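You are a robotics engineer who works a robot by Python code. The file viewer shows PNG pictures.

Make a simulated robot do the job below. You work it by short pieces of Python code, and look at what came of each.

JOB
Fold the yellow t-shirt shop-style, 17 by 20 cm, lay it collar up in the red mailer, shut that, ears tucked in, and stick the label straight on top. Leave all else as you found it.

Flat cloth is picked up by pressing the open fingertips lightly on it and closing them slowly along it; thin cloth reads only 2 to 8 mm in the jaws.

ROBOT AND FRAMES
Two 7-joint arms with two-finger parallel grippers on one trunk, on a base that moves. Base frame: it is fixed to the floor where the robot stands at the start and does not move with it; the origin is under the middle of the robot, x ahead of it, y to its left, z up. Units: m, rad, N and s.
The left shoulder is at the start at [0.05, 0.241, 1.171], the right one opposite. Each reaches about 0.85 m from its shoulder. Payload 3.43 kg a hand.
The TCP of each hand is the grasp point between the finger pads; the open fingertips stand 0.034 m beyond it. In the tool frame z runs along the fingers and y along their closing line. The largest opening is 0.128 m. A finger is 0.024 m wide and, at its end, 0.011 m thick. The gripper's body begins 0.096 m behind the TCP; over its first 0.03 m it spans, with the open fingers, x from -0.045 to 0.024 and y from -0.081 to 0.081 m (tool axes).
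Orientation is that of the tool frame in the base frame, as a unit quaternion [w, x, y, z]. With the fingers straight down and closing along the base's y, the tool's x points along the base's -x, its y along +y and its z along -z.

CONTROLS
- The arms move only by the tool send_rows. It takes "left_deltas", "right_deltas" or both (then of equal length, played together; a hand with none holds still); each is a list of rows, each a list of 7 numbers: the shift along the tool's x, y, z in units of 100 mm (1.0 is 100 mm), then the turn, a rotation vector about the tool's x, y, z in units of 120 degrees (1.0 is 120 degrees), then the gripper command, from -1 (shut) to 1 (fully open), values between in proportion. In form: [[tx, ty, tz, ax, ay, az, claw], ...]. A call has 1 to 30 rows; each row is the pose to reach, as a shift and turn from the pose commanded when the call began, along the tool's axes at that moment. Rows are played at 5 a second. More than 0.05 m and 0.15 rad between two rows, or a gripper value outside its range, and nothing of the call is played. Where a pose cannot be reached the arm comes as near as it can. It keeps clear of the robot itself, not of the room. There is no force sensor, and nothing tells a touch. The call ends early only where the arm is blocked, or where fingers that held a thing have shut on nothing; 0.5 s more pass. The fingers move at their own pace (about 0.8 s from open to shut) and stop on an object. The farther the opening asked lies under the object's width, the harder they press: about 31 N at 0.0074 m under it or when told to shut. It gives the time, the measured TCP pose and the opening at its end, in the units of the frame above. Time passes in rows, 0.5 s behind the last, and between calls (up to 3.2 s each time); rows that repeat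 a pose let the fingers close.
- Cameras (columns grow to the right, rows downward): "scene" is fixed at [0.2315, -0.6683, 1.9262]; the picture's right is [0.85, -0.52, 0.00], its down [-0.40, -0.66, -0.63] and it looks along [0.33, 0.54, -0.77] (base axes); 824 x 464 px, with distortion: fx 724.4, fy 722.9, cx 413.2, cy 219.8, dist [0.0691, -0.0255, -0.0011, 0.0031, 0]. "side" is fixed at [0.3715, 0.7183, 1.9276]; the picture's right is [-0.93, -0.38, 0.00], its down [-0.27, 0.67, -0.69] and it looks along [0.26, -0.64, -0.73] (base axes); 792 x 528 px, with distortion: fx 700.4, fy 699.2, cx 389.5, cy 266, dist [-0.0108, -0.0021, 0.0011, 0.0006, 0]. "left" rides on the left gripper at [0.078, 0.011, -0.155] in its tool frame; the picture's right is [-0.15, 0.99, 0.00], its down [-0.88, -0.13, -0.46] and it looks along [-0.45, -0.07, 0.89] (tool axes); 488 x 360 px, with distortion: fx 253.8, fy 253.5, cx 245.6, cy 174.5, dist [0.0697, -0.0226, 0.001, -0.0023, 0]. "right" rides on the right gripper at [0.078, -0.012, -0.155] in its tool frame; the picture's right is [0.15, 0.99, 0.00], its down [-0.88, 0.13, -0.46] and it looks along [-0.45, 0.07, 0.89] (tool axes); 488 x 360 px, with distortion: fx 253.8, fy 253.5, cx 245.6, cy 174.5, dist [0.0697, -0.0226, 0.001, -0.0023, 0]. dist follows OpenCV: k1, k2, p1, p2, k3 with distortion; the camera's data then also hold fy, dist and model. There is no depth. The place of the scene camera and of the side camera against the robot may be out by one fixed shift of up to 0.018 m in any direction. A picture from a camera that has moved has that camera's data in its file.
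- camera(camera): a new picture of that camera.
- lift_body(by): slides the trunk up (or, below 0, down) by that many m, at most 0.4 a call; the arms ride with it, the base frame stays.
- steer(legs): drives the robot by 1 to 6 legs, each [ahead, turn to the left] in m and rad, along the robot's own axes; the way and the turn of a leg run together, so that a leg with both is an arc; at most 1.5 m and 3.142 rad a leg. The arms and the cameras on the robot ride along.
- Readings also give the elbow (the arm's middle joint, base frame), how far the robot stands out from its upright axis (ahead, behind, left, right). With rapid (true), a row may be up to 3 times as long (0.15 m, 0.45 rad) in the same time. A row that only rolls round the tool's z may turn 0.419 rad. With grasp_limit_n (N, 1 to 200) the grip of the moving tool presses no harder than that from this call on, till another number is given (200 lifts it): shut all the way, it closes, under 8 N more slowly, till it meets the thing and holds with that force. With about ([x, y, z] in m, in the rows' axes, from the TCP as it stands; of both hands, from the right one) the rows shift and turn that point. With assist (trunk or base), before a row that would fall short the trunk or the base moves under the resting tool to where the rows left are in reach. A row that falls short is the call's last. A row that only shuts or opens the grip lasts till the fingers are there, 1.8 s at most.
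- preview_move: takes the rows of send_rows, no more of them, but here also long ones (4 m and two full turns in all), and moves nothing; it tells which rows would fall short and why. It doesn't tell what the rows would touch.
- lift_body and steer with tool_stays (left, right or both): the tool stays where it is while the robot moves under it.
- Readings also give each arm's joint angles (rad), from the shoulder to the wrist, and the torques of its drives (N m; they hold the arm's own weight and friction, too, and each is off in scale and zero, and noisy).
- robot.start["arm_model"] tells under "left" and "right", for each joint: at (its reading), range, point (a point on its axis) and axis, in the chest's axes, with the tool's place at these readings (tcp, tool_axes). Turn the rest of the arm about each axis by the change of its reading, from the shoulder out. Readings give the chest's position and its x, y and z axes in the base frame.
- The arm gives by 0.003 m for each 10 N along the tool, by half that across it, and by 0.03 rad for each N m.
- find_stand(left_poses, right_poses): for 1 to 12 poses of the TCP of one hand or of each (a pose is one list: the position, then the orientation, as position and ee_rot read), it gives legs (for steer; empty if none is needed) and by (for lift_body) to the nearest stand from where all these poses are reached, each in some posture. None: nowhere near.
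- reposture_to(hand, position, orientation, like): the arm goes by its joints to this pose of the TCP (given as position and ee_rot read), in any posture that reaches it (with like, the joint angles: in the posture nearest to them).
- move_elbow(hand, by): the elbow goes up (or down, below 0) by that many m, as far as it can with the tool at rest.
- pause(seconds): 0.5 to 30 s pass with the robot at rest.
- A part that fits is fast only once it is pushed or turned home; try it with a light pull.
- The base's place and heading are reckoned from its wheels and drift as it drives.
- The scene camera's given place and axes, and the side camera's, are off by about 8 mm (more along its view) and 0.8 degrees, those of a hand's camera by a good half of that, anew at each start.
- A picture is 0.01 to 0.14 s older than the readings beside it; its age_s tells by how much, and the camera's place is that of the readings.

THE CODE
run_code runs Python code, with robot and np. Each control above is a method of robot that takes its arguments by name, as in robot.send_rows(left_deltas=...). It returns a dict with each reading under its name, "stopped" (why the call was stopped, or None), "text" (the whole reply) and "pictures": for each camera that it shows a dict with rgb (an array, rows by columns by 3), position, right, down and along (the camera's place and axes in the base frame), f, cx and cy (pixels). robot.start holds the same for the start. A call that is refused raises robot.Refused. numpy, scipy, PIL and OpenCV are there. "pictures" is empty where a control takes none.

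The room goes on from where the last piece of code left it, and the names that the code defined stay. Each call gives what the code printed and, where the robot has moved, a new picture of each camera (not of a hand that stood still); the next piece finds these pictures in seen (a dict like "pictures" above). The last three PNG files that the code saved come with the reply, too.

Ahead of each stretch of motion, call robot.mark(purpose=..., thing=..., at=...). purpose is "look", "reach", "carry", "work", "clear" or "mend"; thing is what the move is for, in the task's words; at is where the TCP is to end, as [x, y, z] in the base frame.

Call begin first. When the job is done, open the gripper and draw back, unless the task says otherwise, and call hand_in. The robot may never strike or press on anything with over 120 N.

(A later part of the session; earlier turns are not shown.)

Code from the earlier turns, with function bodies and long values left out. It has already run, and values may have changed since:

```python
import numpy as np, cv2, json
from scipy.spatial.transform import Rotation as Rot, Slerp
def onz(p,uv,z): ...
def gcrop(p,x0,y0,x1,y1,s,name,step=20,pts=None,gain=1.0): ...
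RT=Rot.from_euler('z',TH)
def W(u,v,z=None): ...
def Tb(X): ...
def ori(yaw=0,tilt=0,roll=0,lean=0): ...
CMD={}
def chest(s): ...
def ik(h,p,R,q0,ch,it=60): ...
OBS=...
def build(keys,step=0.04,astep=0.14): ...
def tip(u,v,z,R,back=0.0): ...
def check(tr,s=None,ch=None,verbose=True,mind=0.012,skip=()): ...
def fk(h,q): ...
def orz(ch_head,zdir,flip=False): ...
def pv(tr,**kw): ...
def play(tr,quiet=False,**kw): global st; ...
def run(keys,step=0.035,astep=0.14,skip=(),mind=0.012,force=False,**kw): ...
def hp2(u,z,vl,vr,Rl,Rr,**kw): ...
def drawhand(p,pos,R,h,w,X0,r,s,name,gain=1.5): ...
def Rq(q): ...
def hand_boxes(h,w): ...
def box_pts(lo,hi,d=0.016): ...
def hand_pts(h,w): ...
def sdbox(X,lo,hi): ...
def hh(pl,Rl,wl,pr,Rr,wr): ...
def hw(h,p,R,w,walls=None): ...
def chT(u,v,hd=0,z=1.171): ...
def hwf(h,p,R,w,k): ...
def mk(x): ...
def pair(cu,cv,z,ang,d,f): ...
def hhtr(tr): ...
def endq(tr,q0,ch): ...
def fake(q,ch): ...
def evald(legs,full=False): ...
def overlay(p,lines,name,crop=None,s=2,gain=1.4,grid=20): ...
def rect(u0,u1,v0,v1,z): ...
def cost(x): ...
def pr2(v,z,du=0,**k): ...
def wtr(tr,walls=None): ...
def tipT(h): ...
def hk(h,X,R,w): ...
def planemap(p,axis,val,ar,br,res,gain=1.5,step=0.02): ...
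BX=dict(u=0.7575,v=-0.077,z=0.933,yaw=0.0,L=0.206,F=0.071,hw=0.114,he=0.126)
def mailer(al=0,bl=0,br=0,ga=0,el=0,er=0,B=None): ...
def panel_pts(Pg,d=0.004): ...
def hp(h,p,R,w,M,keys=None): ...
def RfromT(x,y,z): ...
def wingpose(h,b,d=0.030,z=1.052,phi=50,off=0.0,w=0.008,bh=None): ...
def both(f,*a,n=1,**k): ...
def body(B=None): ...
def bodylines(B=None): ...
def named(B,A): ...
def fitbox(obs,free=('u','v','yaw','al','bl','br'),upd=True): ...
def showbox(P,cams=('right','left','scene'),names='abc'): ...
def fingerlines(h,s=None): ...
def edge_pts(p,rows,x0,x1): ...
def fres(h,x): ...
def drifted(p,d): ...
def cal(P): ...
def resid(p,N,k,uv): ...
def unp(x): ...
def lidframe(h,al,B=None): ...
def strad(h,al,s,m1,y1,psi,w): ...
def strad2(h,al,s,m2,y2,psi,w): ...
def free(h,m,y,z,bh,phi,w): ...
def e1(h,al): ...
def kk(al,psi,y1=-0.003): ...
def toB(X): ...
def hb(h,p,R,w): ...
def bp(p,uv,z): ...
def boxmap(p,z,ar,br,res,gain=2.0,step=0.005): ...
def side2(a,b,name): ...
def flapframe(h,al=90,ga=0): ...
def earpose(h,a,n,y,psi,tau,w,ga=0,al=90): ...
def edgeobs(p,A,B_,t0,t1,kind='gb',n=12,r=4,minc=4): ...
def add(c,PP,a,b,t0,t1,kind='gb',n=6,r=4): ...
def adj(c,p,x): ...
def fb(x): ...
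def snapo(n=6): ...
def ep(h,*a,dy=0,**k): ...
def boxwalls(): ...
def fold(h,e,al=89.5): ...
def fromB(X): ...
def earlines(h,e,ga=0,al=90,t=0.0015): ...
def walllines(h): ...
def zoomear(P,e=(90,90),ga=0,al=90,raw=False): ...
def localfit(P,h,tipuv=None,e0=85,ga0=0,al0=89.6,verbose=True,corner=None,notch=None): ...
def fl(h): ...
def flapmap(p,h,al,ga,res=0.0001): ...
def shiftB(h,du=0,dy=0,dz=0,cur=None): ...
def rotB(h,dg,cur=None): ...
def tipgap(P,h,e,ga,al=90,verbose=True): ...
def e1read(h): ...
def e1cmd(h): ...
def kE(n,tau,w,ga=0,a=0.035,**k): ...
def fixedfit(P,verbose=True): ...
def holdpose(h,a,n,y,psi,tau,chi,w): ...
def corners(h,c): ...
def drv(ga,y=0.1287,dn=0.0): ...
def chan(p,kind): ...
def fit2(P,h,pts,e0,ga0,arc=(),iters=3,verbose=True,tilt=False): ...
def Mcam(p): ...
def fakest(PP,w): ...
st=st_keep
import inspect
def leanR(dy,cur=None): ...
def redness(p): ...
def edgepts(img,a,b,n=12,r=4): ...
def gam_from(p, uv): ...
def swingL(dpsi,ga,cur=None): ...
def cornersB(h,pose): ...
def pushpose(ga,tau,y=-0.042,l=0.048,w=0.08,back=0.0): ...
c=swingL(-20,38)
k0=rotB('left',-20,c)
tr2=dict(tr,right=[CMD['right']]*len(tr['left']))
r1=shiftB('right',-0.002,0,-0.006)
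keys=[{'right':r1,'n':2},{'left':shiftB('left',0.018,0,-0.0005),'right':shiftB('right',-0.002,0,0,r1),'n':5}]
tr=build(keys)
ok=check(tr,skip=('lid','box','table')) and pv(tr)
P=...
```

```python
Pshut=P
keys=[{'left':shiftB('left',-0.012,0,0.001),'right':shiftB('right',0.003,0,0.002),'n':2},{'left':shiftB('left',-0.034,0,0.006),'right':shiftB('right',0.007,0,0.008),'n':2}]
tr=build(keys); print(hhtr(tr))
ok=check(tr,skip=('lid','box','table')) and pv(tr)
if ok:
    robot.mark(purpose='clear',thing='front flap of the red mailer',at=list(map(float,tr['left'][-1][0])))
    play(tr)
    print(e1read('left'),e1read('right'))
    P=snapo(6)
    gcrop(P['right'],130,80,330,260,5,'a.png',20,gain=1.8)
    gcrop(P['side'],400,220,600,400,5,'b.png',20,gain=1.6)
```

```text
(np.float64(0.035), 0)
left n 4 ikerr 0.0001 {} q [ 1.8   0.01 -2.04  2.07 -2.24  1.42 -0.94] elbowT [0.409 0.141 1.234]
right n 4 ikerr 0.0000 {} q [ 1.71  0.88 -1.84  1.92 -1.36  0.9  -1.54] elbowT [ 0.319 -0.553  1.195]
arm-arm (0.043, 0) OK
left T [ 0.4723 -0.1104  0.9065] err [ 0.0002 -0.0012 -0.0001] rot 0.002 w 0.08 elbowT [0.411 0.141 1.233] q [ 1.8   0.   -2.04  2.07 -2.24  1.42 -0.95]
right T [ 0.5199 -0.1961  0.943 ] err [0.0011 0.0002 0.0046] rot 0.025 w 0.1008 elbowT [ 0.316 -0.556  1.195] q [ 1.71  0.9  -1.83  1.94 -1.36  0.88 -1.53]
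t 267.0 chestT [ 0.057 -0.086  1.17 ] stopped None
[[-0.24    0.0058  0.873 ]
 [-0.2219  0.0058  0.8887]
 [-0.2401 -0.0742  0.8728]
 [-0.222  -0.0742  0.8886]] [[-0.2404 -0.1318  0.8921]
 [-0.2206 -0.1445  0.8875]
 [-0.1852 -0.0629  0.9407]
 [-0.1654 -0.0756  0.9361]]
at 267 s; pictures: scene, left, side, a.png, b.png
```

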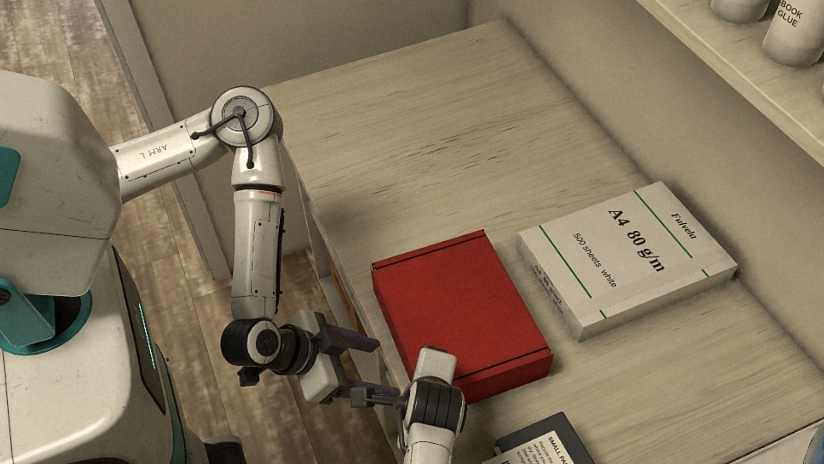

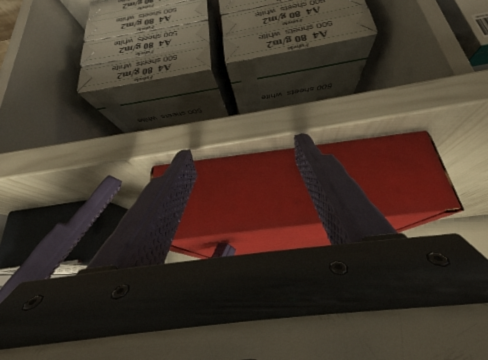

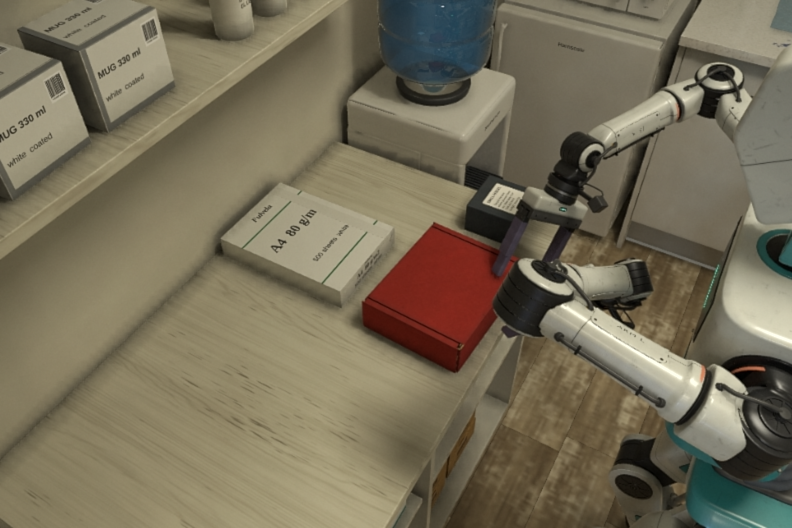

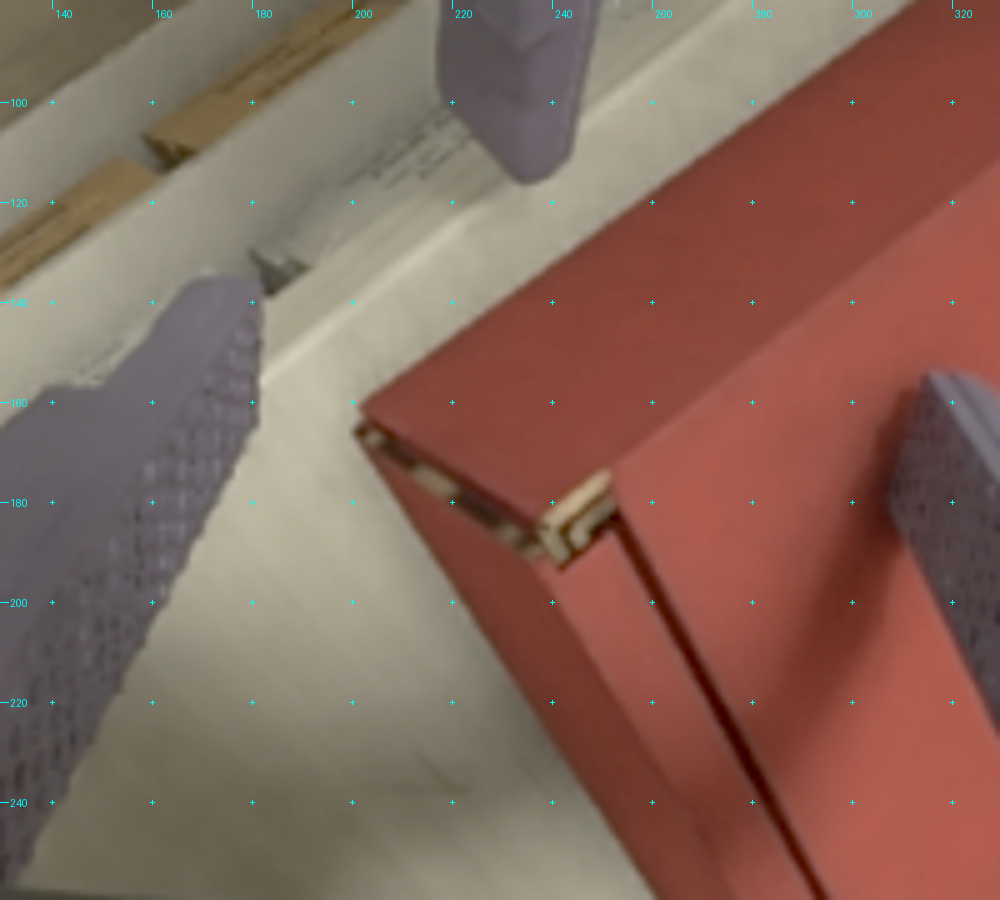

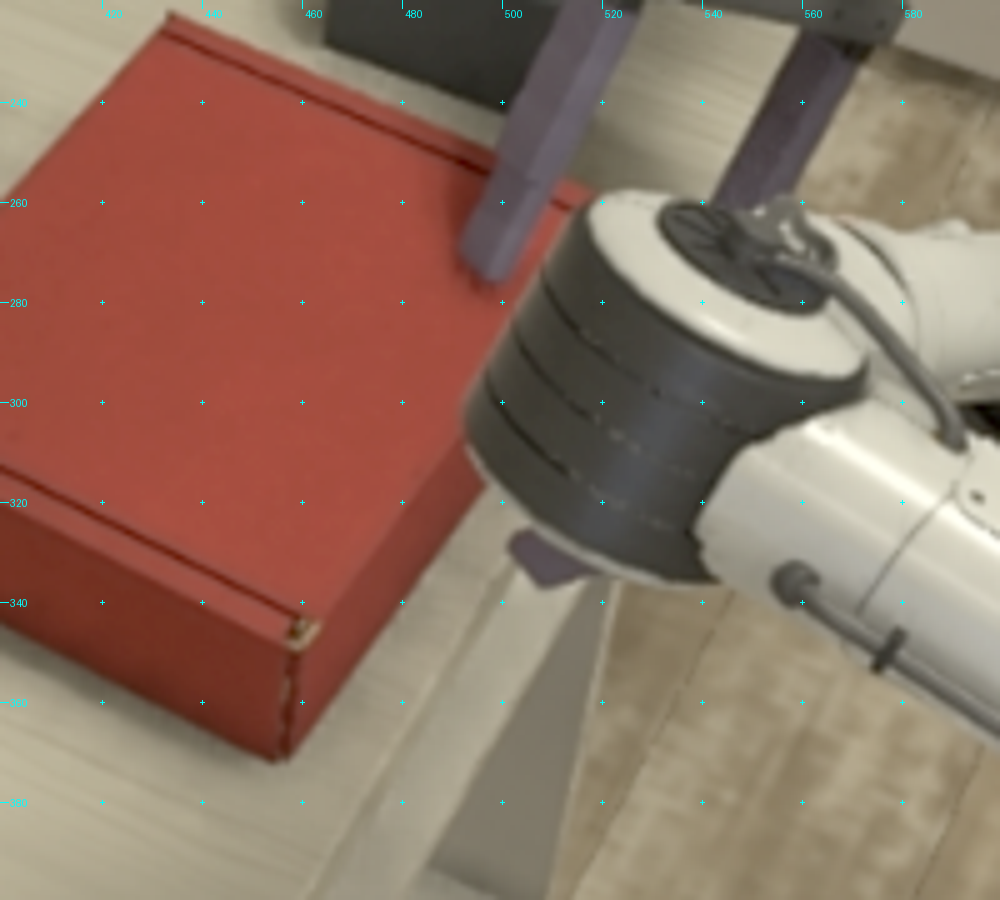

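```python
f=fixedfit(P); 
gcrop(P['scene'],450,390,610,464,8,'a.png',20,gain=1.6)
gcrop(P['left'],0,180,130,290,9,'b.png',20,gain=2.2)
gcrop(P['side'],450,160,570,260,9,'c.png',20,gain=1.6)
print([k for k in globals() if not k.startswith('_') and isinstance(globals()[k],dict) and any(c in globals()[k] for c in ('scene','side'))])
print(OBS)
print(robot.start['arm_model']['right'])
```

```text
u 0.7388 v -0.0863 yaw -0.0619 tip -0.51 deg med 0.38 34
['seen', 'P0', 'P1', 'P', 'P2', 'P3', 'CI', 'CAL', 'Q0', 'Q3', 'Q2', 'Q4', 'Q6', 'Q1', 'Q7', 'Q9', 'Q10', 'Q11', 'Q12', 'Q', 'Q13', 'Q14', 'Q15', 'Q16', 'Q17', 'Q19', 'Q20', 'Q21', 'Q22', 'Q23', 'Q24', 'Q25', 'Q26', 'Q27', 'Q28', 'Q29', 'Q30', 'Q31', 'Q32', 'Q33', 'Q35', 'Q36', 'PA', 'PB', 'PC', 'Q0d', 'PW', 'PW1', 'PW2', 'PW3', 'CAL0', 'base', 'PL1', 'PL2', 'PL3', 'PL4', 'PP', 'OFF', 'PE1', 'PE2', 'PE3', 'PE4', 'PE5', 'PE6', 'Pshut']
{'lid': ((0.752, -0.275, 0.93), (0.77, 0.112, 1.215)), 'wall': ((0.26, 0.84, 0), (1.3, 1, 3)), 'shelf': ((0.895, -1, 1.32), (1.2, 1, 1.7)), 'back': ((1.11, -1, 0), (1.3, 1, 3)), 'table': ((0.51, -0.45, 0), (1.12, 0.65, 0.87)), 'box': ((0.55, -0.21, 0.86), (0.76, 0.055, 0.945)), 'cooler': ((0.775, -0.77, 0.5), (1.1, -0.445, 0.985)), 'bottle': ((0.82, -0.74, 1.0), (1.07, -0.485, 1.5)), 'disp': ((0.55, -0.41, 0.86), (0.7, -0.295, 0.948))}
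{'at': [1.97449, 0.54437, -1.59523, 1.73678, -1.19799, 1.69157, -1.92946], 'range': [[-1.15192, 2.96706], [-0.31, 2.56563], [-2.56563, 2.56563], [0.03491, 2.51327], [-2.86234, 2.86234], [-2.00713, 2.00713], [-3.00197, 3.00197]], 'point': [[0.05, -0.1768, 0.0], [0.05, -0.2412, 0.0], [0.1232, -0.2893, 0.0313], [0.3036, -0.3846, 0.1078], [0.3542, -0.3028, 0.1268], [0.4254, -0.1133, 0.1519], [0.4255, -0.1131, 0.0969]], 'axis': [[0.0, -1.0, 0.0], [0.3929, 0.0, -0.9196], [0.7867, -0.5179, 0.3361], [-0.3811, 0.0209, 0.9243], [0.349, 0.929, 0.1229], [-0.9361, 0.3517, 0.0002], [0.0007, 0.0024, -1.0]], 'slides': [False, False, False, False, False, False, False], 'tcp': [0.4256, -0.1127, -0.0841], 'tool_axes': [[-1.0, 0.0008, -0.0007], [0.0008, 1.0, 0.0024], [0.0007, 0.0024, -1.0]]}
at 267 s; pictures: a.png, b.png, c.png
```

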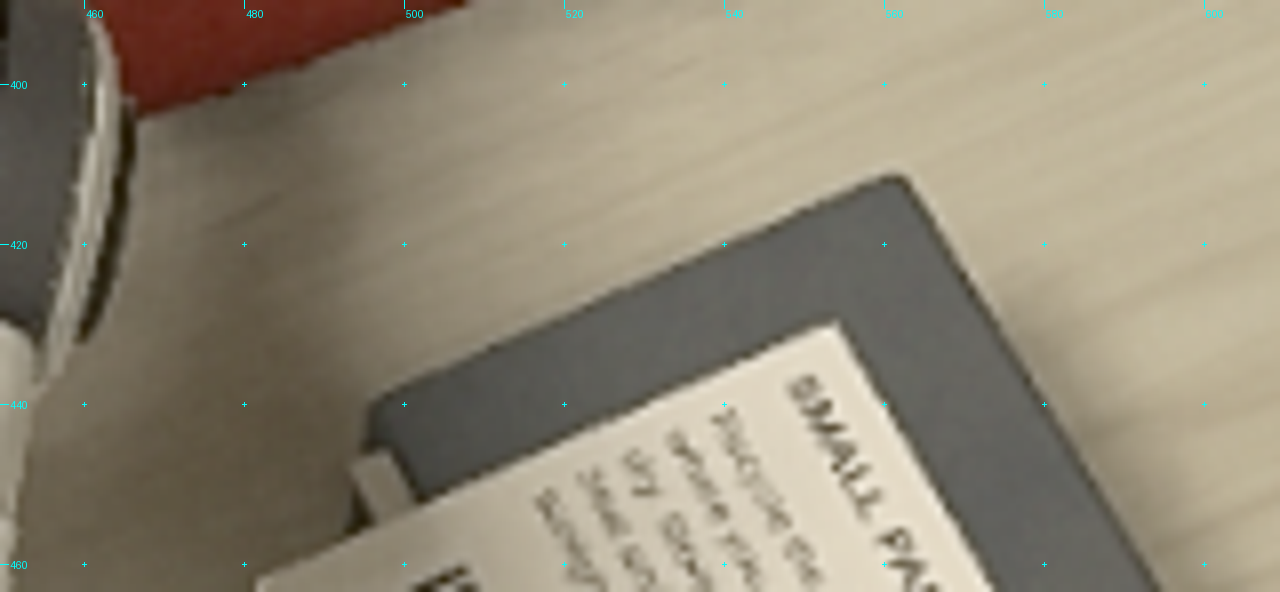

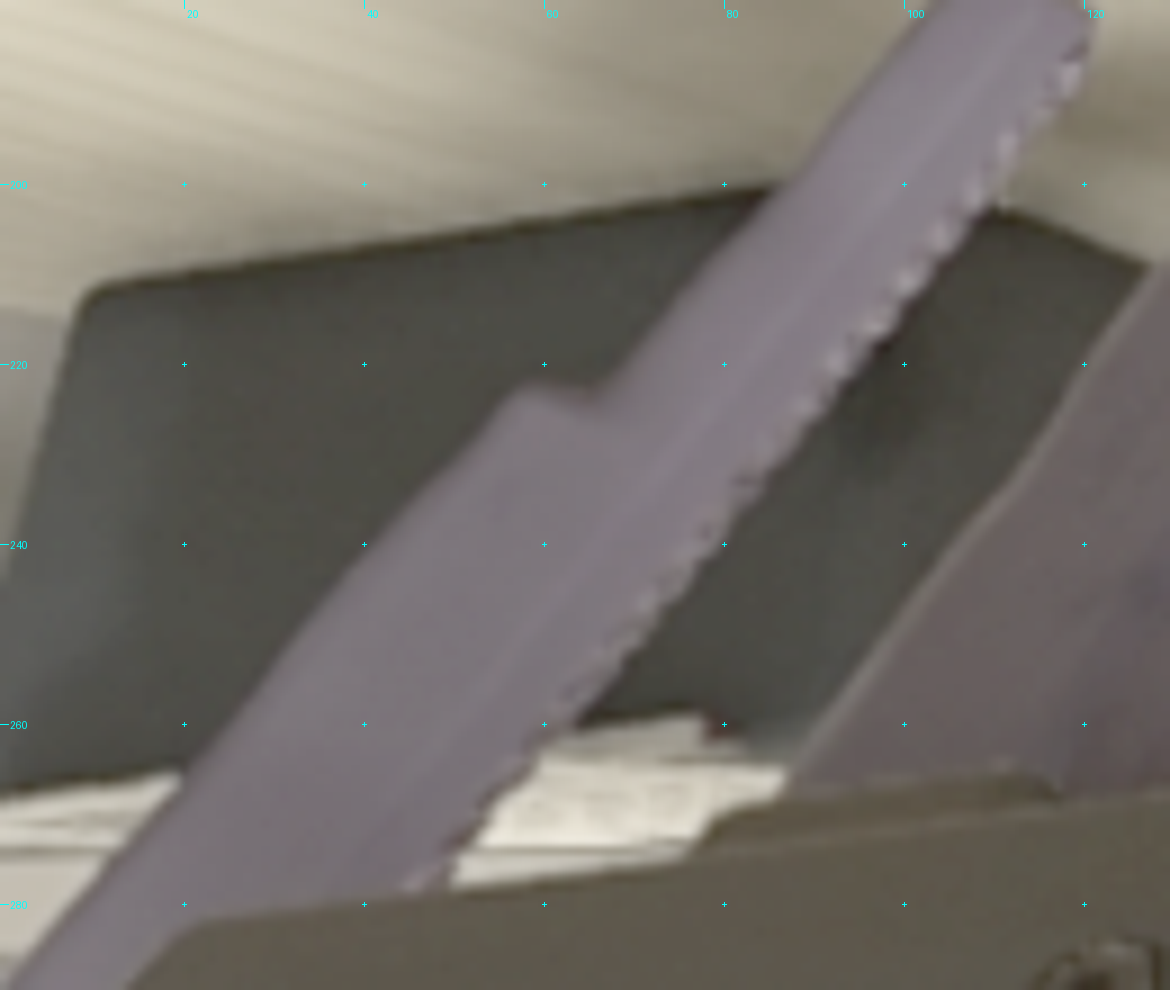

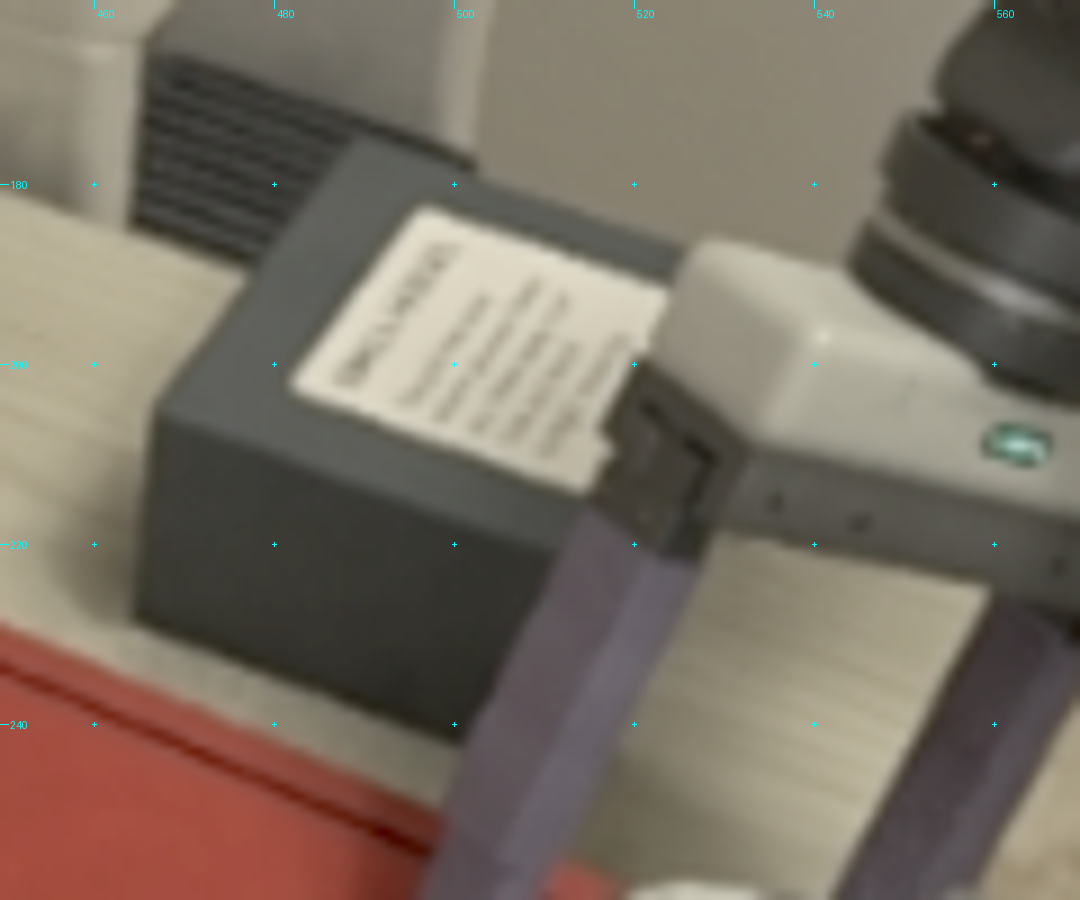

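```python
BX_old=dict(BX); BX['u'],BX['v'],BX['yaw']=0.7388,-0.0863,-0.061
def flat(head,pitch,roll=0):
    z=np.array([np.cos(np.radians(pitch))*np.cos(np.radians(head)),np.cos(np.radians(pitch))*np.sin(np.radians(head)),-np.sin(np.radians(pitch))])
    x=np.array([-np.sin(np.radians(head)),np.cos(np.radians(head)),0]); y=np.cross(z,x)
    return RT*Rot.from_matrix(np.c_[x,y,z])*Rot.from_euler('z',np.radians(roll))
pR,RR,wR=CMD['right']
Rp=flat(6,6)
pre=(tip(0.515,-0.365,0.945,Rp),Rp,0.036)
Rg=flat(6,0); gr=(tip(0.578,-0.358,0.932,Rg),Rg,0.036)
Rc=flat(-3.5,10); pl=(tip(0.60,-0.078,0.955,Rc),Rc,0.0)
def mid(a,b,t,dp=(0,0,0)):
    rv=(b[1]*a[1].inv()).as_rotvec(); return (a[0]+t*(b[0]-a[0])+W(*dp),Rot.from_rotvec(rv*t)*a[1],a[2]+t*(b[2]-a[2]))
up=(pR+W(-0.012,-0.012,0.028),mid(CMD['right'],pre,0.08)[1],0.095)
RL=ori(np.degrees(BX['yaw']),10)
wait=(tip(0.67,-0.06,1.03,RL),RL,0.04)
l1=(CMD['left'][0]+W(-0.01,0.03,0.04),CMD['left'][1],0.075)
keys=[{'right':up,'left':l1,'n':2},{'right':mid(up,pre,0.5,(-0.015,0,0.015)),'left':mid(l1,wait,0.45,(-0.03,0.04,0.04))},{'right':pre,'left':wait}]
tr=build(keys); n0=len(tr['left'])
print(n0,hhtr(tr)); print([min(hb('right',*x).values()) for x in tr['right']]); print([min(hb('left',*x).values()) for x in tr['left']])
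check(tr,skip=('lid','box','table')); print(pv(tr))
trf=build(keys+[{'right':gr},{'right':(gr[0]+W(-0.02,0,0.05),Rg,0.0)},{'right':(pl[0]+W(0,0,0.03),Rc,0)},{'right':pl}])
print(hhtr(trf)); check(trf,skip=('lid','box','table'))
q={h:np.array(st[h+'_joint angles']) for h in ('left','right')}; ch=chest(st)
qq=q['right']
for i,(p,R,w) in enumerate(trf['right']):
    qq,e=ik('right',p,R,qq,ch)
    if i%2==0: print(i,qq.round(2),round(e,4))
```

```text
12 (np.float64(0.058), 0)
[0.0197, 0.0338, 0.0329, 0.0378, 0.0441, 0.0539, 0.0578, 0.0559, 0.0546, 0.0544, 0.0551, 0.053]
[0.0358, 0.0417, 0.035, 0.0388, 0.0477, 0.0589, 0.0742, 0.0791, 0.0914, 0.099, 0.1066, 0.1142]
left n 12 ikerr 0.0001 {} q [ 1.89  0.02 -1.76  0.84 -1.33  1.52 -2.4 ] elbowT [0.402 0.144 1.265]
right n 12 ikerr 0.0172 {} q [-0.62  0.3   0.17  2.43 -2.84  0.35 -1.51] elbowT [-0.046 -0.423  0.918]
arm-arm (0.055, 0) NOT OK
PREVIEW: right hand would fall short: row 7, 8, 9, 10, 11, 12 (row 7: joint 4 at its end (1 is at the shoulder); short by 0.009 m and 0.07 rad; another posture of the arm reaches the last pose; with assist the robot looks for a place from which the rows are in reach)
False
(np.float64(0.058), 0)
left n 25 ikerr 0.0001 {} q [ 1.89  0.02 -1.76  0.84 -1.33  1.52 -2.4 ] elbowT [0.402 0.144 1.265]
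right n 25 ikerr 0.1370 {} q [-0.33 -0.29 -0.3   1.97 -2.84  0.12 -2.21] elbowT [ 0.032 -0.233  0.884]
arm-arm (0.055, 0) NOT OK
0 [ 1.74  0.94 -1.84  2.   -1.41  0.88 -1.46] 0.0
2 [ 1.79  1.1  -1.87  2.2  -1.65  0.79 -1.25] 0.0
4 [ 1.73  1.32 -1.91  2.4  -2.12  0.69 -0.92] 0.0
6 [ 1.79  1.48 -2.14  2.49 -2.68  0.58 -0.54] 0.0127
8 [-0.48  1.    0.06  2.49 -2.84  0.62 -0.96] 0.0159
10 [-0.59  0.44  0.17  2.49 -2.83  0.51 -1.43] 0.0001
12 [-0.5   0.28  0.12  2.31 -2.84  0.29 -1.56] 0.0
14 [-0.41  0.27  0.1   2.27 -2.84  0.29 -1.58] 0.0
16 [-0.36  0.02  0.07  2.39 -2.84  0.49 -1.79] 0.0
18 [-0.35 -0.29 -0.03  2.35 -2.84  0.52 -2.12] 0.0221
20 [-0.36 -0.29 -0.15  2.25 -2.84  0.4  -2.16] 0.0691
22 [-0.34 -0.29 -0.25  2.11 -2.84  0.26 -2.19] 0.1146
24 [-0.33 -0.29 -0.3   1.97 -2.84  0.12 -2.21] 0.1276
at 267 s; pictures: scene, side
```

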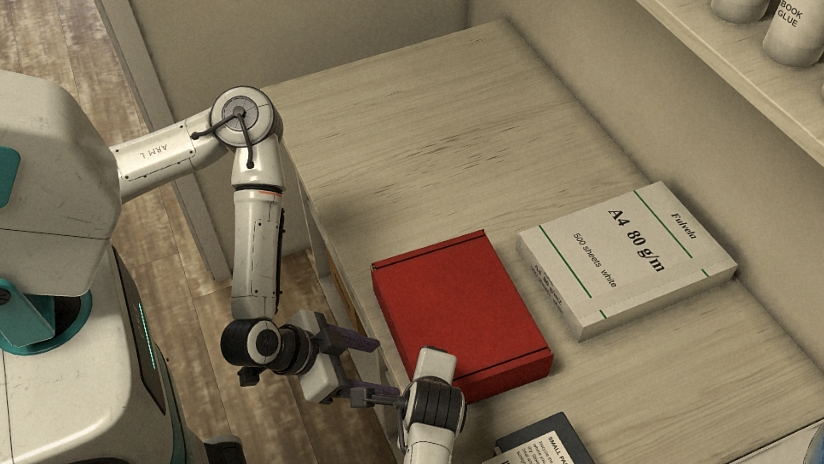

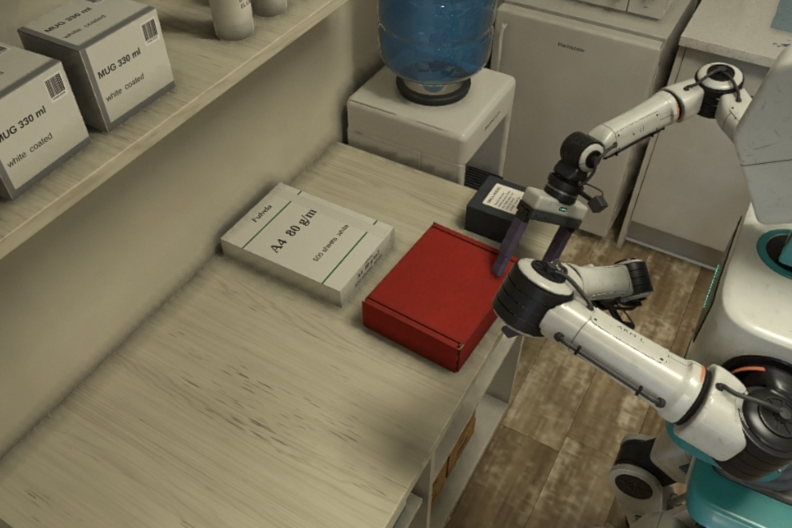

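```python
def labpose(head,pitch,phi,X):
    """label axis heading, label pitch (far end down), hand turned by phi about the label's normal; X = fingertip place"""
    R=flat(head,pitch)*Rot.from_euler('y',np.radians(phi)); return (tip(*X,R),R)
print(Tb(labpose(6,0,30,(0,0,0))[1].apply([0,0,1])))
def trial(phi,verbose=False):
    d=np.array([np.cos(np.radians(6+phi)),np.sin(np.radians(6+phi)),0])
    G=np.array([0.578,-0.358,0.932])
    pre=(*labpose(6,0,phi,G-0.06*d+[0,0,0.008]),0.036); gr=(*labpose(6,0,phi,G),0.036); pl=(*labpose(-3.5,10,phi,(0.60,-0.078,0.955)),0.0)
    up=(pR+W(-0.012,-0.012,0.028),mid(CMD['right'],pre,0.08)[1],0.095)
    keys=[{'right':up,'n':2},{'right':mid(up,pre,0.5,(0.0,-0.01,0.015))},{'right':pre},{'right':gr},{'right':(gr[0]+W(-0.02,0,0.05),gr[1],0.0)},{'right':(pl[0]+W(0,0,0.03),pl[1],0)},{'right':pl}]
    t=build(keys); qq=np.array(st['right_joint angles']); Qs=[];em=0
    for p,R,w in t['right']:
        qq,e=ik('right',p,R,qq,ch); Qs.append(qq); em=max(em,e)
    Qs=np.array(Qs); print(phi,len(Qs),'err',round(em,4),'min',Qs.min(0).round(2),'max',Qs.max(0).round(2),'maxstep',np.abs(np.diff(Qs,axis=0)).max().round(2))
    if verbose: print(Qs.round(2))
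    return t
for phi in (20,30,40,50,60,75,84):
    t=trial(phi)
```

```text
[0.809  0.5878 0.    ]
20 25 err 0.0069 min [ 1.47  0.36 -2.55  1.99 -2.84 -1.49 -2.7 ] max [ 2.05  1.77 -1.83  2.34 -0.18  0.88 -0.71] maxstep 1.22
30 23 err 0.1729 min [ 1.57  0.46 -2.55  1.98 -1.59 -1.26 -2.98] max [ 2.71  2.55 -1.82  2.41 -0.31  0.89 -1.48] maxstep 1.69
40 23 err 0.2143 min [ 1.49  0.55 -2.55  1.78 -1.57 -1.03 -2.98] max [ 2.85  2.55 -1.81  2.47 -0.47  1.16 -1.51] maxstep 1.75
50 23 err 0.0002 min [-0.22  0.13 -1.82  1.48 -2.3   0.55 -2.98] max [ 1.74  1.5   0.46  2.08 -0.52  1.42 -1.54] maxstep 1.45
60 23 err 0.0001 min [ 0.05 -0.2  -1.82  1.2  -2.11  0.68 -2.98] max [ 1.74  1.44  0.61  2.03 -0.55  1.85 -1.55] maxstep 1.06
75 23 err 0.0362 min [ 0.33 -0.1  -1.81  0.96 -1.84  0.8  -2.98] max [ 1.73  1.33  0.5   2.   -0.5   1.99 -1.57] maxstep 0.81
84 23 err 0.0643 min [ 0.45  0.1  -1.81  0.88 -1.53  0.85 -2.98] max [ 1.72  1.25  0.29  1.99 -0.49  1.99 -1.58] maxstep 0.76
at 267 s; pictures: none, as the robot has not moved
```

```python
def labpose(head,pitch,phi,X,flip=False):
    R=flat(head,pitch)*Rot.from_euler('y',np.radians(phi))
    if flip: R=R*Rot.from_euler('z',np.pi)
    return (tip(*X,R),R)
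def trial(phi,flip,dch=(0,0,0),verbose=False,pitch=0):
    d=np.array([np.cos(np.radians(6+phi)),np.sin(np.radians(6+phi)),0])
    G=np.array([0.578,-0.358,0.932])
    pre=(*labpose(6,pitch,phi,G-0.055*d+[0,0,0.008],flip),0.036); gr=(*labpose(6,pitch,phi,G,flip),0.036); pl=(*labpose(-3.5,10,phi,(0.60,-0.078,0.955),flip),0.0)
    up=(pR+W(-0.012,-0.012,0.028),mid(CMD['right'],pre,0.08)[1],0.095)
    keys=[{'right':up,'n':2},{'right':mid(up,pre,0.5,(0.0,-0.01,0.015))},{'right':pre},{'right':gr},{'right':(gr[0]+W(-0.02,0,0.05),gr[1],0.0)},{'right':(pl[0]+W(0,0,0.03),pl[1],0)},{'right':pl}]
    t=build(keys); qq=np.array(st['right_joint angles']); Qs=[];em=0
    for p,R,w in t['right']:
        qq,e=ik('right',p-W(*dch),R,qq,ch); Qs.append(qq); em=max(em,e)
    Qs=np.array(Qs); print(phi,flip,dch,len(Qs),'err',round(em,4),'min',Qs.min(0).round(2),'max',Qs.max(0).round(2),'step',np.abs(np.diff(Qs,axis=0)).max().round(2),'trav',np.abs(np.diff(Qs,axis=0)).sum().round(1))
    if verbose: print(Qs.round(2))
    return t
for phi in (0,10,20,30,40,50,60,75,84): t=trial(phi,True)
for dch in ((-0.1,0,0),(0,0,0.1),(0,0,-0.1),(-0.1,0,-0.1),(-0.1,0.1,0)):
    for phi in (0,15):
        for fl in (False,True): t=trial(phi,fl,dch)
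```

```text
0 True (0, 0, 0) 35 err 0.1535 min [ 1.77 -0.22 -2.55  1.9  -2.84  0.96 -2.22] max [ 2.13  0.88 -1.84  2.49 -1.41  1.99 -1.51] step 0.2 trav 9.2
10 True (0, 0, 0) 35 err 0.196 min [ 1.77 -0.21 -2.55  1.98 -2.84  0.96 -2.17] max [ 2.16  0.89 -1.84  2.49 -1.42  1.99 -1.52] step 0.22 trav 8.7
20 True (0, 0, 0) 35 err 0.63 min [-1.13 -0.29 -2.55  1.98 -2.84 -1.53 -2.98] max [ 2.2   1.44  2.19  2.49 -1.43  1.23 -1.52] step 2.52 trav 22.0
30 True (0, 0, 0) 37 err 0.4583 min [-1.13  0.76 -2.39  1.99 -2.84 -0.5  -2.98] max [ 2.08  2.55  1.88  2.49 -1.44  1.16 -1.53] step 1.88 trav 24.5
40 True (0, 0, 0) 37 err 0.0002 min [ 1.04  0.75 -1.81  1.54 -1.25  0.38 -2.88] max [ 1.71  1.53 -1.6   2.18  2.7   1.1  -1.07] step 0.42 trav 12.6
50 True (0, 0, 0) 35 err 0.0001 min [ 0.93  0.83 -1.83  1.38 -1.25  0.19 -2.7 ] max [ 1.72  1.45 -1.4   2.07  2.51  1.24 -0.79] step 0.74 trav 13.6
60 True (0, 0, 0) 35 err 0.0002 min [ 0.81  0.83 -1.84  1.16 -1.25 -0.05 -1.54] max [ 1.72  1.34 -1.21  1.92  0.84  1.42 -0.63] step 0.21 trav 10.5
75 True (0, 0, 0) 35 err 0.0001 min [ 1.15  0.8  -1.81  0.61 -1.25  0.46 -1.53] max [ 1.73  1.14 -1.68  1.9   0.38  1.79 -0.48] step 0.15 trav 9.4
84 True (0, 0, 0) 33 err 0.0197 min [ 1.1   0.68 -1.99  0.26 -1.26  0.71 -1.53] max [ 1.74  1.   -1.56  1.9   0.07  1.99 -0.26] step 0.29 trav 10.5
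0 False (-0.1, 0, 0) 25 err 0.1369 min [-0.23 -0.29 -1.9   1.56 -2.84  0.21 -2.12] max [ 1.73  1.26  0.12  2.18 -1.23  0.94 -0.57] step 0.77 trav 14.7
0 True (-0.1, 0, 0) 35 err 0.1544 min [ 1.7  -0.19 -2.55  1.52 -2.84  1.02 -2.35] max [ 2.11  0.68 -1.79  2.23 -1.25  1.69 -1.8 ] step 0.15 trav 8.7
15 False (-0.1, 0, 0) 25 err 0.073 min [-0.2  -0.29 -1.85  1.55 -2.84 -0.05 -2.08] max [ 1.7   1.35 -0.02  2.04 -1.22  0.95 -0.64] step 0.73 trav 15.1
15 True (-0.1, 0, 0) 35 err 0.2603 min [-0.84 -0.14 -2.55  1.53 -2.84  0.11 -2.98] max [ 2.07  1.54  0.56  2.24 -1.26  1.29 -1.81] step 1.39 trav 27.1
0 False (0, 0, 0.1) 25 err 0.107 min [-0.58 -0.29 -1.98  1.7  -2.84 -0.17 -2.21] max [ 1.59  1.31  0.04  2.29 -1.6   0.67 -0.69] step 0.83 trav 13.8
0 True (0, 0, 0.1) 35 err 0.1824 min [ 1.52 -0.27 -2.55  1.66 -2.84  0.77 -2.16] max [ 1.79  0.83 -1.95  2.35 -1.6   1.99 -1.43] step 0.12 trav 8.2
15 False (0, 0, 0.1) 25 err 0.048 min [-0.55 -0.29 -1.97  1.75 -2.84 -0.38 -2.17] max [ 1.58  1.38 -0.06  2.19 -1.58  0.67 -0.77] step 0.94 trav 14.2
15 True (0, 0, 0.1) 35 err 0.2461 min [ 1.59 -0.25 -2.55  1.83 -2.84  0.75 -2.17] max [ 1.89  0.84 -1.96  2.39 -1.62  1.99 -1.37] step 0.25 trav 8.4
0 False (0, 0, -0.1) 25 err 0.1693 min [-0.23 -0.29 -2.55  1.97 -2.84  0.24 -2.16] max [ 2.5   2.29  0.11  2.49 -1.22  1.08 -0.43] step 2.66 trav 19.3
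0 True (0, 0, -0.1) 35 err 0.1636 min [ 1.94 -0.16 -2.55  1.92 -2.84  0.69 -2.98] max [ 2.58  1.78 -1.72  2.49 -1.22  1.99 -1.53] step 1.24 trav 17.6
15 False (0, 0, -0.1) 25 err 0.1066 min [-0.06 -0.29 -2.55  1.96 -2.84  0.05 -2.02] max [ 2.46  2.17  0.01  2.49 -1.21  1.13 -0.42] step 2.46 trav 18.8
15 True (0, 0, -0.1) 35 err 0.1683 min [ 1.34 -0.14 -2.55  1.93 -2.84  0.5  -2.98] max [ 2.64  1.85 -1.33  2.49 -1.22  1.44 -1.54] step 1.22 trav 19.7
0 False (-0.1, 0, -0.1) 25 err 0.1623 min [-0.08 -0.29 -1.84  1.52 -2.84  0.52 -2.09] max [ 1.91  1.38  0.25  2.32 -1.13  1.13 -0.35] step 1.27 trav 15.9
0 True (-0.1, 0, -0.1) 35 err 0.2001 min [ 0.68 -0.13 -2.55  1.47 -2.84  0.78 -2.98] max [ 2.33  1.51 -0.75  2.38 -1.15  1.36 -1.8 ] step 1.8 trav 19.2
15 False (-0.1, 0, -0.1) 25 err 0.0952 min [-0.18 -0.29 -1.8   1.51 -2.84  0.16 -2.03] max [ 1.87  1.46  0.08  2.18 -1.12  1.13 -0.48] step 1.08 trav 16.9
15 True (-0.1, 0, -0.1) 35 err 0.1704 min [-1.13  0.67 -2.17  1.48 -2.84  0.19 -2.98] max [ 2.11  2.55  1.1   2.35 -1.15  1.24 -1.8 ] step 1.17 trav 16.7
0 False (-0.1, 0.1, 0) 25 err 0.0974 min [-0.31 -0.29 -1.86  1.51 -2.84  0.08 -2.12] max [ 1.69  1.5   0.21  2.08 -1.13  1.03 -0.6 ] step 1.5 trav 15.9
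0 True (-0.1, 0.1, 0) 35 err 0.2414 min [-0.27  0.04 -2.55  1.49 -2.84  0.26 -2.98] max [ 2.05  1.64  0.04  2.22 -1.19  1.44 -2.04] step 2.19 trav 24.7
15 False (-0.1, 0.1, 0) 25 err 0.0001 min [-0.26  0.66 -1.76  1.5  -1.18 -1.09 -2.98] max [ 1.68  1.49  0.28  2.03 -0.25  1.04 -2.  ] step 1.33 trav 18.4
15 True (-0.1, 0.1, 0) 35 err 0.1825 min [-1.13  0.89 -2.09  1.5  -2.84 -0.03 -2.98] max [ 1.87  2.55  0.92  2.19 -1.19  1.1  -2.05] step 0.93 trav 18.8
at 267 s; pictures: none, as the robot has not moved
```

```python
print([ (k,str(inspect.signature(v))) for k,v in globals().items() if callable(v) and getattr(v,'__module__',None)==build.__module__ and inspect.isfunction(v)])
for uv in ((607,237),(617,245),(715,270),(512,175)): print(uv,Tb(onz(P['side'],uv,0.0)))
```

```text
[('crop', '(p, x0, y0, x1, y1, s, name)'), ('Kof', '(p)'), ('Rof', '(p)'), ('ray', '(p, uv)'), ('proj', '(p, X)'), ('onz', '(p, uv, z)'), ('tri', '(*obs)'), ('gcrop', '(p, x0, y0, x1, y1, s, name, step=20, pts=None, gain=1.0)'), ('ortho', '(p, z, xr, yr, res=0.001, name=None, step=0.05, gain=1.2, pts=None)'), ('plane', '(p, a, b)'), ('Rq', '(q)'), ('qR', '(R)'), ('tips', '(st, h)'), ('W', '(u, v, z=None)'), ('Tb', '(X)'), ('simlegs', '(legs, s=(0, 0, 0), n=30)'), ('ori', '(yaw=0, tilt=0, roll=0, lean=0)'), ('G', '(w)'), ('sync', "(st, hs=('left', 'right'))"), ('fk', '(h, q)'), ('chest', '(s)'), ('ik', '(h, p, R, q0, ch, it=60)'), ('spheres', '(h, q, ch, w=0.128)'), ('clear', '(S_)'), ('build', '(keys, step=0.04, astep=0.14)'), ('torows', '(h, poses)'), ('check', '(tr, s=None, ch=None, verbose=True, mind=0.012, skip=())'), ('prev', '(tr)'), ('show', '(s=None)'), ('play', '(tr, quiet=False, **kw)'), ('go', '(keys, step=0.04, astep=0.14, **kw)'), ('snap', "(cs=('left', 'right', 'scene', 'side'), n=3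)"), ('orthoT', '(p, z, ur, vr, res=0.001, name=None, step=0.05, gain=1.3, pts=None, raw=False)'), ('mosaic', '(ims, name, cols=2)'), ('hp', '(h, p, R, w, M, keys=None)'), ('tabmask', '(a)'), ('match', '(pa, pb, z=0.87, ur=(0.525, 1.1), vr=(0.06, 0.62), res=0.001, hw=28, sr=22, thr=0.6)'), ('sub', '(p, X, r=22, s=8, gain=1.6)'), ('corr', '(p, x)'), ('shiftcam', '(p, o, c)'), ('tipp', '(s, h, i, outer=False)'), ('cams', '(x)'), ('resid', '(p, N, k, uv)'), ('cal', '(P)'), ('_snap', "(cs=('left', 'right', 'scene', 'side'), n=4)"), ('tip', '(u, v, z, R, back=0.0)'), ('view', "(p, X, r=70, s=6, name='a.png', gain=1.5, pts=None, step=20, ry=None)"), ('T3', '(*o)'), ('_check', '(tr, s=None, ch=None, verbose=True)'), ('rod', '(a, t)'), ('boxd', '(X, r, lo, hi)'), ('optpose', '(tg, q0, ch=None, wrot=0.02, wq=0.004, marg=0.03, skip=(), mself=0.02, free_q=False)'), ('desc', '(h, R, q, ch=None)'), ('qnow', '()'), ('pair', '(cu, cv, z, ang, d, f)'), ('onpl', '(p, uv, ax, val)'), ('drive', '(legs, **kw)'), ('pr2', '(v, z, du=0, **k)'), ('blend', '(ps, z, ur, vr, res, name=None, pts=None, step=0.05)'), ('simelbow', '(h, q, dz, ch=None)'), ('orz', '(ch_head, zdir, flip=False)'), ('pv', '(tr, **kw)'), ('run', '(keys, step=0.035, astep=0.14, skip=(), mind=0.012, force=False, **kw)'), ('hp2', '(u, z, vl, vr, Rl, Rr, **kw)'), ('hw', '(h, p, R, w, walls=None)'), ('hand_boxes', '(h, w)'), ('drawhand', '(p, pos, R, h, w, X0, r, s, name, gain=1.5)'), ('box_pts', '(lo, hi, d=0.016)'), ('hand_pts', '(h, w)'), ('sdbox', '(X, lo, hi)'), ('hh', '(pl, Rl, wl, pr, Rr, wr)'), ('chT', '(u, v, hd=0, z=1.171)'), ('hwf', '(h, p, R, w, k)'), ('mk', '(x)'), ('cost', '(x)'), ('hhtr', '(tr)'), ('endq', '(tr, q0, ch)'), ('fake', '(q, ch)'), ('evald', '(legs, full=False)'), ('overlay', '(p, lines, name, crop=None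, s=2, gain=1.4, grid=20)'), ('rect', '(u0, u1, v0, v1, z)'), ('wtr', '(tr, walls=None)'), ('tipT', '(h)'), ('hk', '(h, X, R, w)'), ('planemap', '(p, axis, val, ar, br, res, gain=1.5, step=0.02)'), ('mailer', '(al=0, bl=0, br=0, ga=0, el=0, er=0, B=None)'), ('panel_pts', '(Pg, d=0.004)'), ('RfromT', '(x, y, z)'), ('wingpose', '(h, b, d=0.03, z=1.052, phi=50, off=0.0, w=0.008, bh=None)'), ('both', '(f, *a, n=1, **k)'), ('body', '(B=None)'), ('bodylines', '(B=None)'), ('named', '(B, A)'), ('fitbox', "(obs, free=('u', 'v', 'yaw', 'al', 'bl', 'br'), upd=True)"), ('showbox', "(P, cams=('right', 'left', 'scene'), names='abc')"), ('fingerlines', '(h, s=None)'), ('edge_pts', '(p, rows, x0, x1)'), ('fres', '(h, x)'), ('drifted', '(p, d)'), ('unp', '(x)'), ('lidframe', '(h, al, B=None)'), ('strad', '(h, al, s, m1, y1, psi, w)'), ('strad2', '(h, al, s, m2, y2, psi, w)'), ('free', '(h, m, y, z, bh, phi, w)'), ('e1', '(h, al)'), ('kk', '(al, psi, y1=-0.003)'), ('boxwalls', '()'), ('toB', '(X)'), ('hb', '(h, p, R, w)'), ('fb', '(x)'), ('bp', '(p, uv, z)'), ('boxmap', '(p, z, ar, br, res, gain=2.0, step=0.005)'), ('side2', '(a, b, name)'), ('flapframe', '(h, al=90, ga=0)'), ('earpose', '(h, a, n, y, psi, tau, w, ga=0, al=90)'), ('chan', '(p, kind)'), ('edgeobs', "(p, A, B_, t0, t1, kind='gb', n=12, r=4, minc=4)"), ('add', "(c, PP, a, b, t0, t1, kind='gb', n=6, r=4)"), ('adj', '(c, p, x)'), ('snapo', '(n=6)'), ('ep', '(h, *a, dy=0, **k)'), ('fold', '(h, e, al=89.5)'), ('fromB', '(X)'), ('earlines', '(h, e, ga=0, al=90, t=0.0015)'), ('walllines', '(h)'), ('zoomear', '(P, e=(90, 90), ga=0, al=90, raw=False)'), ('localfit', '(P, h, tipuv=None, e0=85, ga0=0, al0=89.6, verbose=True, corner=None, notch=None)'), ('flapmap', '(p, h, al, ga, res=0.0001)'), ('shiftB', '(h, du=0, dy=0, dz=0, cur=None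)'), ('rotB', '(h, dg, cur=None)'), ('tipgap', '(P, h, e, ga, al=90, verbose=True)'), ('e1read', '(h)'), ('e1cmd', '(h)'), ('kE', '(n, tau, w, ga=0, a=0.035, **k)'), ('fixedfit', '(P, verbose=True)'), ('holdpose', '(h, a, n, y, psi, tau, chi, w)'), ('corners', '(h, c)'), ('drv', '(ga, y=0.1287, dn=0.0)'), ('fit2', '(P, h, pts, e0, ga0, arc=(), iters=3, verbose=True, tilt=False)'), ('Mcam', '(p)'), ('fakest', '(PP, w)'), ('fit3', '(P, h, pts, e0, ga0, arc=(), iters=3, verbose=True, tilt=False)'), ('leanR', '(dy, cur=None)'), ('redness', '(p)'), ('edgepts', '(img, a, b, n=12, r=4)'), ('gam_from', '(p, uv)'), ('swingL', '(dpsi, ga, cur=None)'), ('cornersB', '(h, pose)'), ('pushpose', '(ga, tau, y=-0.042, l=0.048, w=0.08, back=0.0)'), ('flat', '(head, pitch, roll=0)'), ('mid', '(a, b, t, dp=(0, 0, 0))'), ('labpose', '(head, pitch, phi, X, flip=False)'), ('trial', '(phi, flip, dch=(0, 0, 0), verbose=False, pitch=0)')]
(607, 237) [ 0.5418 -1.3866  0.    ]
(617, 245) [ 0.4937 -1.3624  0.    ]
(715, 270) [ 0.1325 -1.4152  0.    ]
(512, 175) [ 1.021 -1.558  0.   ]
at 267 s; pictures: none, as the robot has not moved
```

```python
def fkw(h,q):
    r=fk(h,q); return r
print(fk('right',np.array(st['right_joint angles']))[:2],ch)
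Gp=np.array([0.578,-0.358,0.932])
for phi in (0,10,20,30):
  for seed in ([1.5,1.3,-1.8,2.2,0.25,-0.6,-0.5],[1.0,1.1,-1.3,2.2,0.25,-0.6,-0.5],[0.5,0.9,-0.8,2.2,0.25,-0.6,-0.5]):
    d=np.array([np.cos(np.radians(6+phi)),np.sin(np.radians(6+phi)),0])
    ps=[labpose(6,0,phi,Gp-0.05*d+[0,0,0.008],True),labpose(6,0,phi,Gp,True),labpose(0,5,phi,(0.57,-0.22,0.985),True),labpose(-3.5,10,phi,(0.60,-0.078,0.955),True)]
    qq=np.array(seed,float); out=[]
    for p,R in ps:
        qq,e=ik('right',p,R,qq,ch,150); out.append((qq.round(2).tolist(),round(float(e),4)))
    print(phi,out[0],out[1],out[3])
```

```text
(array([ 0.4615, -0.1114, -0.2281]), array([[-0.8042,  0.577 ,  0.143 ],
       [ 0.5623,  0.6604,  0.4977],
       [ 0.1928,  0.4806, -0.8555]])) (array([ 0.0454, -0.0928,  1.1704]), array([[ 0.992 ,  0.1266, -0.0008],
       [-0.1266,  0.992 , -0.0001],
       [ 0.0008,  0.0002,  1.    ]]))
0 ([0.85, 1.35, -1.86, 2.31, -1.12, -1.22, 0.58], 0.0002) ([0.91, 1.24, -1.8, 2.18, -1.02, -1.15, 0.58], 0.0001) ([0.95, 0.18, -1.59, 1.9, -0.46, -1.78, -0.04], 0.0)
0 ([0.14, 1.33, -1.09, 2.31, -1.16, -1.07, 0.5], 0.0) ([0.24, 1.21, -1.05, 2.18, -1.06, -0.95, 0.45], 0.0001) ([0.53, 0.1, -1.21, 1.9, -0.79, -1.52, -0.4], 0.0)
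0 ([-0.6, 0.7, -0.07, 2.31, -1.09, -0.4, 0.04], 0.0001) ([-0.35, 0.73, -0.21, 2.18, -0.97, -0.44, -0.03], 0.0) ([0.23, -0.06, -0.94, 1.9, -0.99, -1.25, -0.62], 0.0002)
10 ([0.88, 1.48, -1.85, 2.22, -1.35, -0.96, 0.85], 0.0001) ([0.93, 1.35, -1.8, 2.11, -1.24, -0.91, 0.82], 0.0001) ([0.99, 0.33, -1.62, 2.02, -0.43, -1.59, 0.01], 0.0)
10 ([0.07, 1.47, -1.01, 2.22, -1.37, -0.89, 0.83], 0.0) ([0.16, 1.31, -0.95, 2.11, -1.28, -0.73, 0.74], 0.0001) ([0.51, 0.25, -1.17, 2.02, -0.67, -1.33, -0.4], 0.0)
10 ([-0.63, 0.63, 0.16, 2.22, -0.85, 0.02, -0.13], 0.0) ([-0.41, 0.71, -0.03, 2.11, -0.84, -0.08, -0.11], 0.0) ([0.27, 0.12, -0.95, 2.02, -0.77, -1.15, -0.62], 0.0)
20 ([0.93, 1.55, -1.84, 2.09, -1.69, -0.8, 1.24], 0.0) ([0.97, 1.4, -1.8, 2.01, -1.56, -0.75, 1.16], 0.0001) ([1.04, 0.49, -1.66, 2.1, -0.42, -1.35, 0.08], 0.0)
20 ([-0.06, 1.54, -0.83, 2.09, -1.7, -0.77, 1.24], 0.0) ([0.03, 1.34, -0.75, 2.01, -1.69, -0.56, 1.18], 0.0001) ([0.5, 0.4, -1.12, 2.1, -0.54, -1.11, -0.41], 0.0)
20 ([-0.62, 0.76, 0.24, 2.09, -0.5, 0.26, -0.33], 0.0001) ([-0.39, 0.8, 0.03, 2.01, -0.52, 0.17, -0.32], 0.0001) ([0.3, 0.28, -0.92, 2.1, -0.55, -0.99, -0.62], 0.0)
30 ([0.97, 1.55, -1.81, 1.92, -2.09, -0.77, 1.67], 0.0) ([1.0, 1.41, -1.78, 1.87, -1.98, -0.7, 1.6], 0.0) ([1.07, 0.64, -1.68, 2.12, -0.46, -1.06, 0.15], 0.0)
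30 ([-0.43, 0.6, 0.37, 1.92, -0.96, 0.71, 0.11], 0.0) ([-0.28, 0.62, 0.2, 1.87, -1.03, 0.61, 0.13], 0.0001) ([0.56, 0.56, -1.13, 2.12, -0.41, -0.87, -0.34], 0.0)
30 ([-0.58, 0.97, 0.2, 1.92, -0.2, 0.48, -0.48], 0.0) ([-0.32, 0.97, -0.05, 1.87, -0.22, 0.39, -0.49], 0.0001) ([0.33, 0.43, -0.87, 2.12, -0.33, -0.78, -0.66], 0.0)
at 267 s; pictures: none, as the robot has not moved
```

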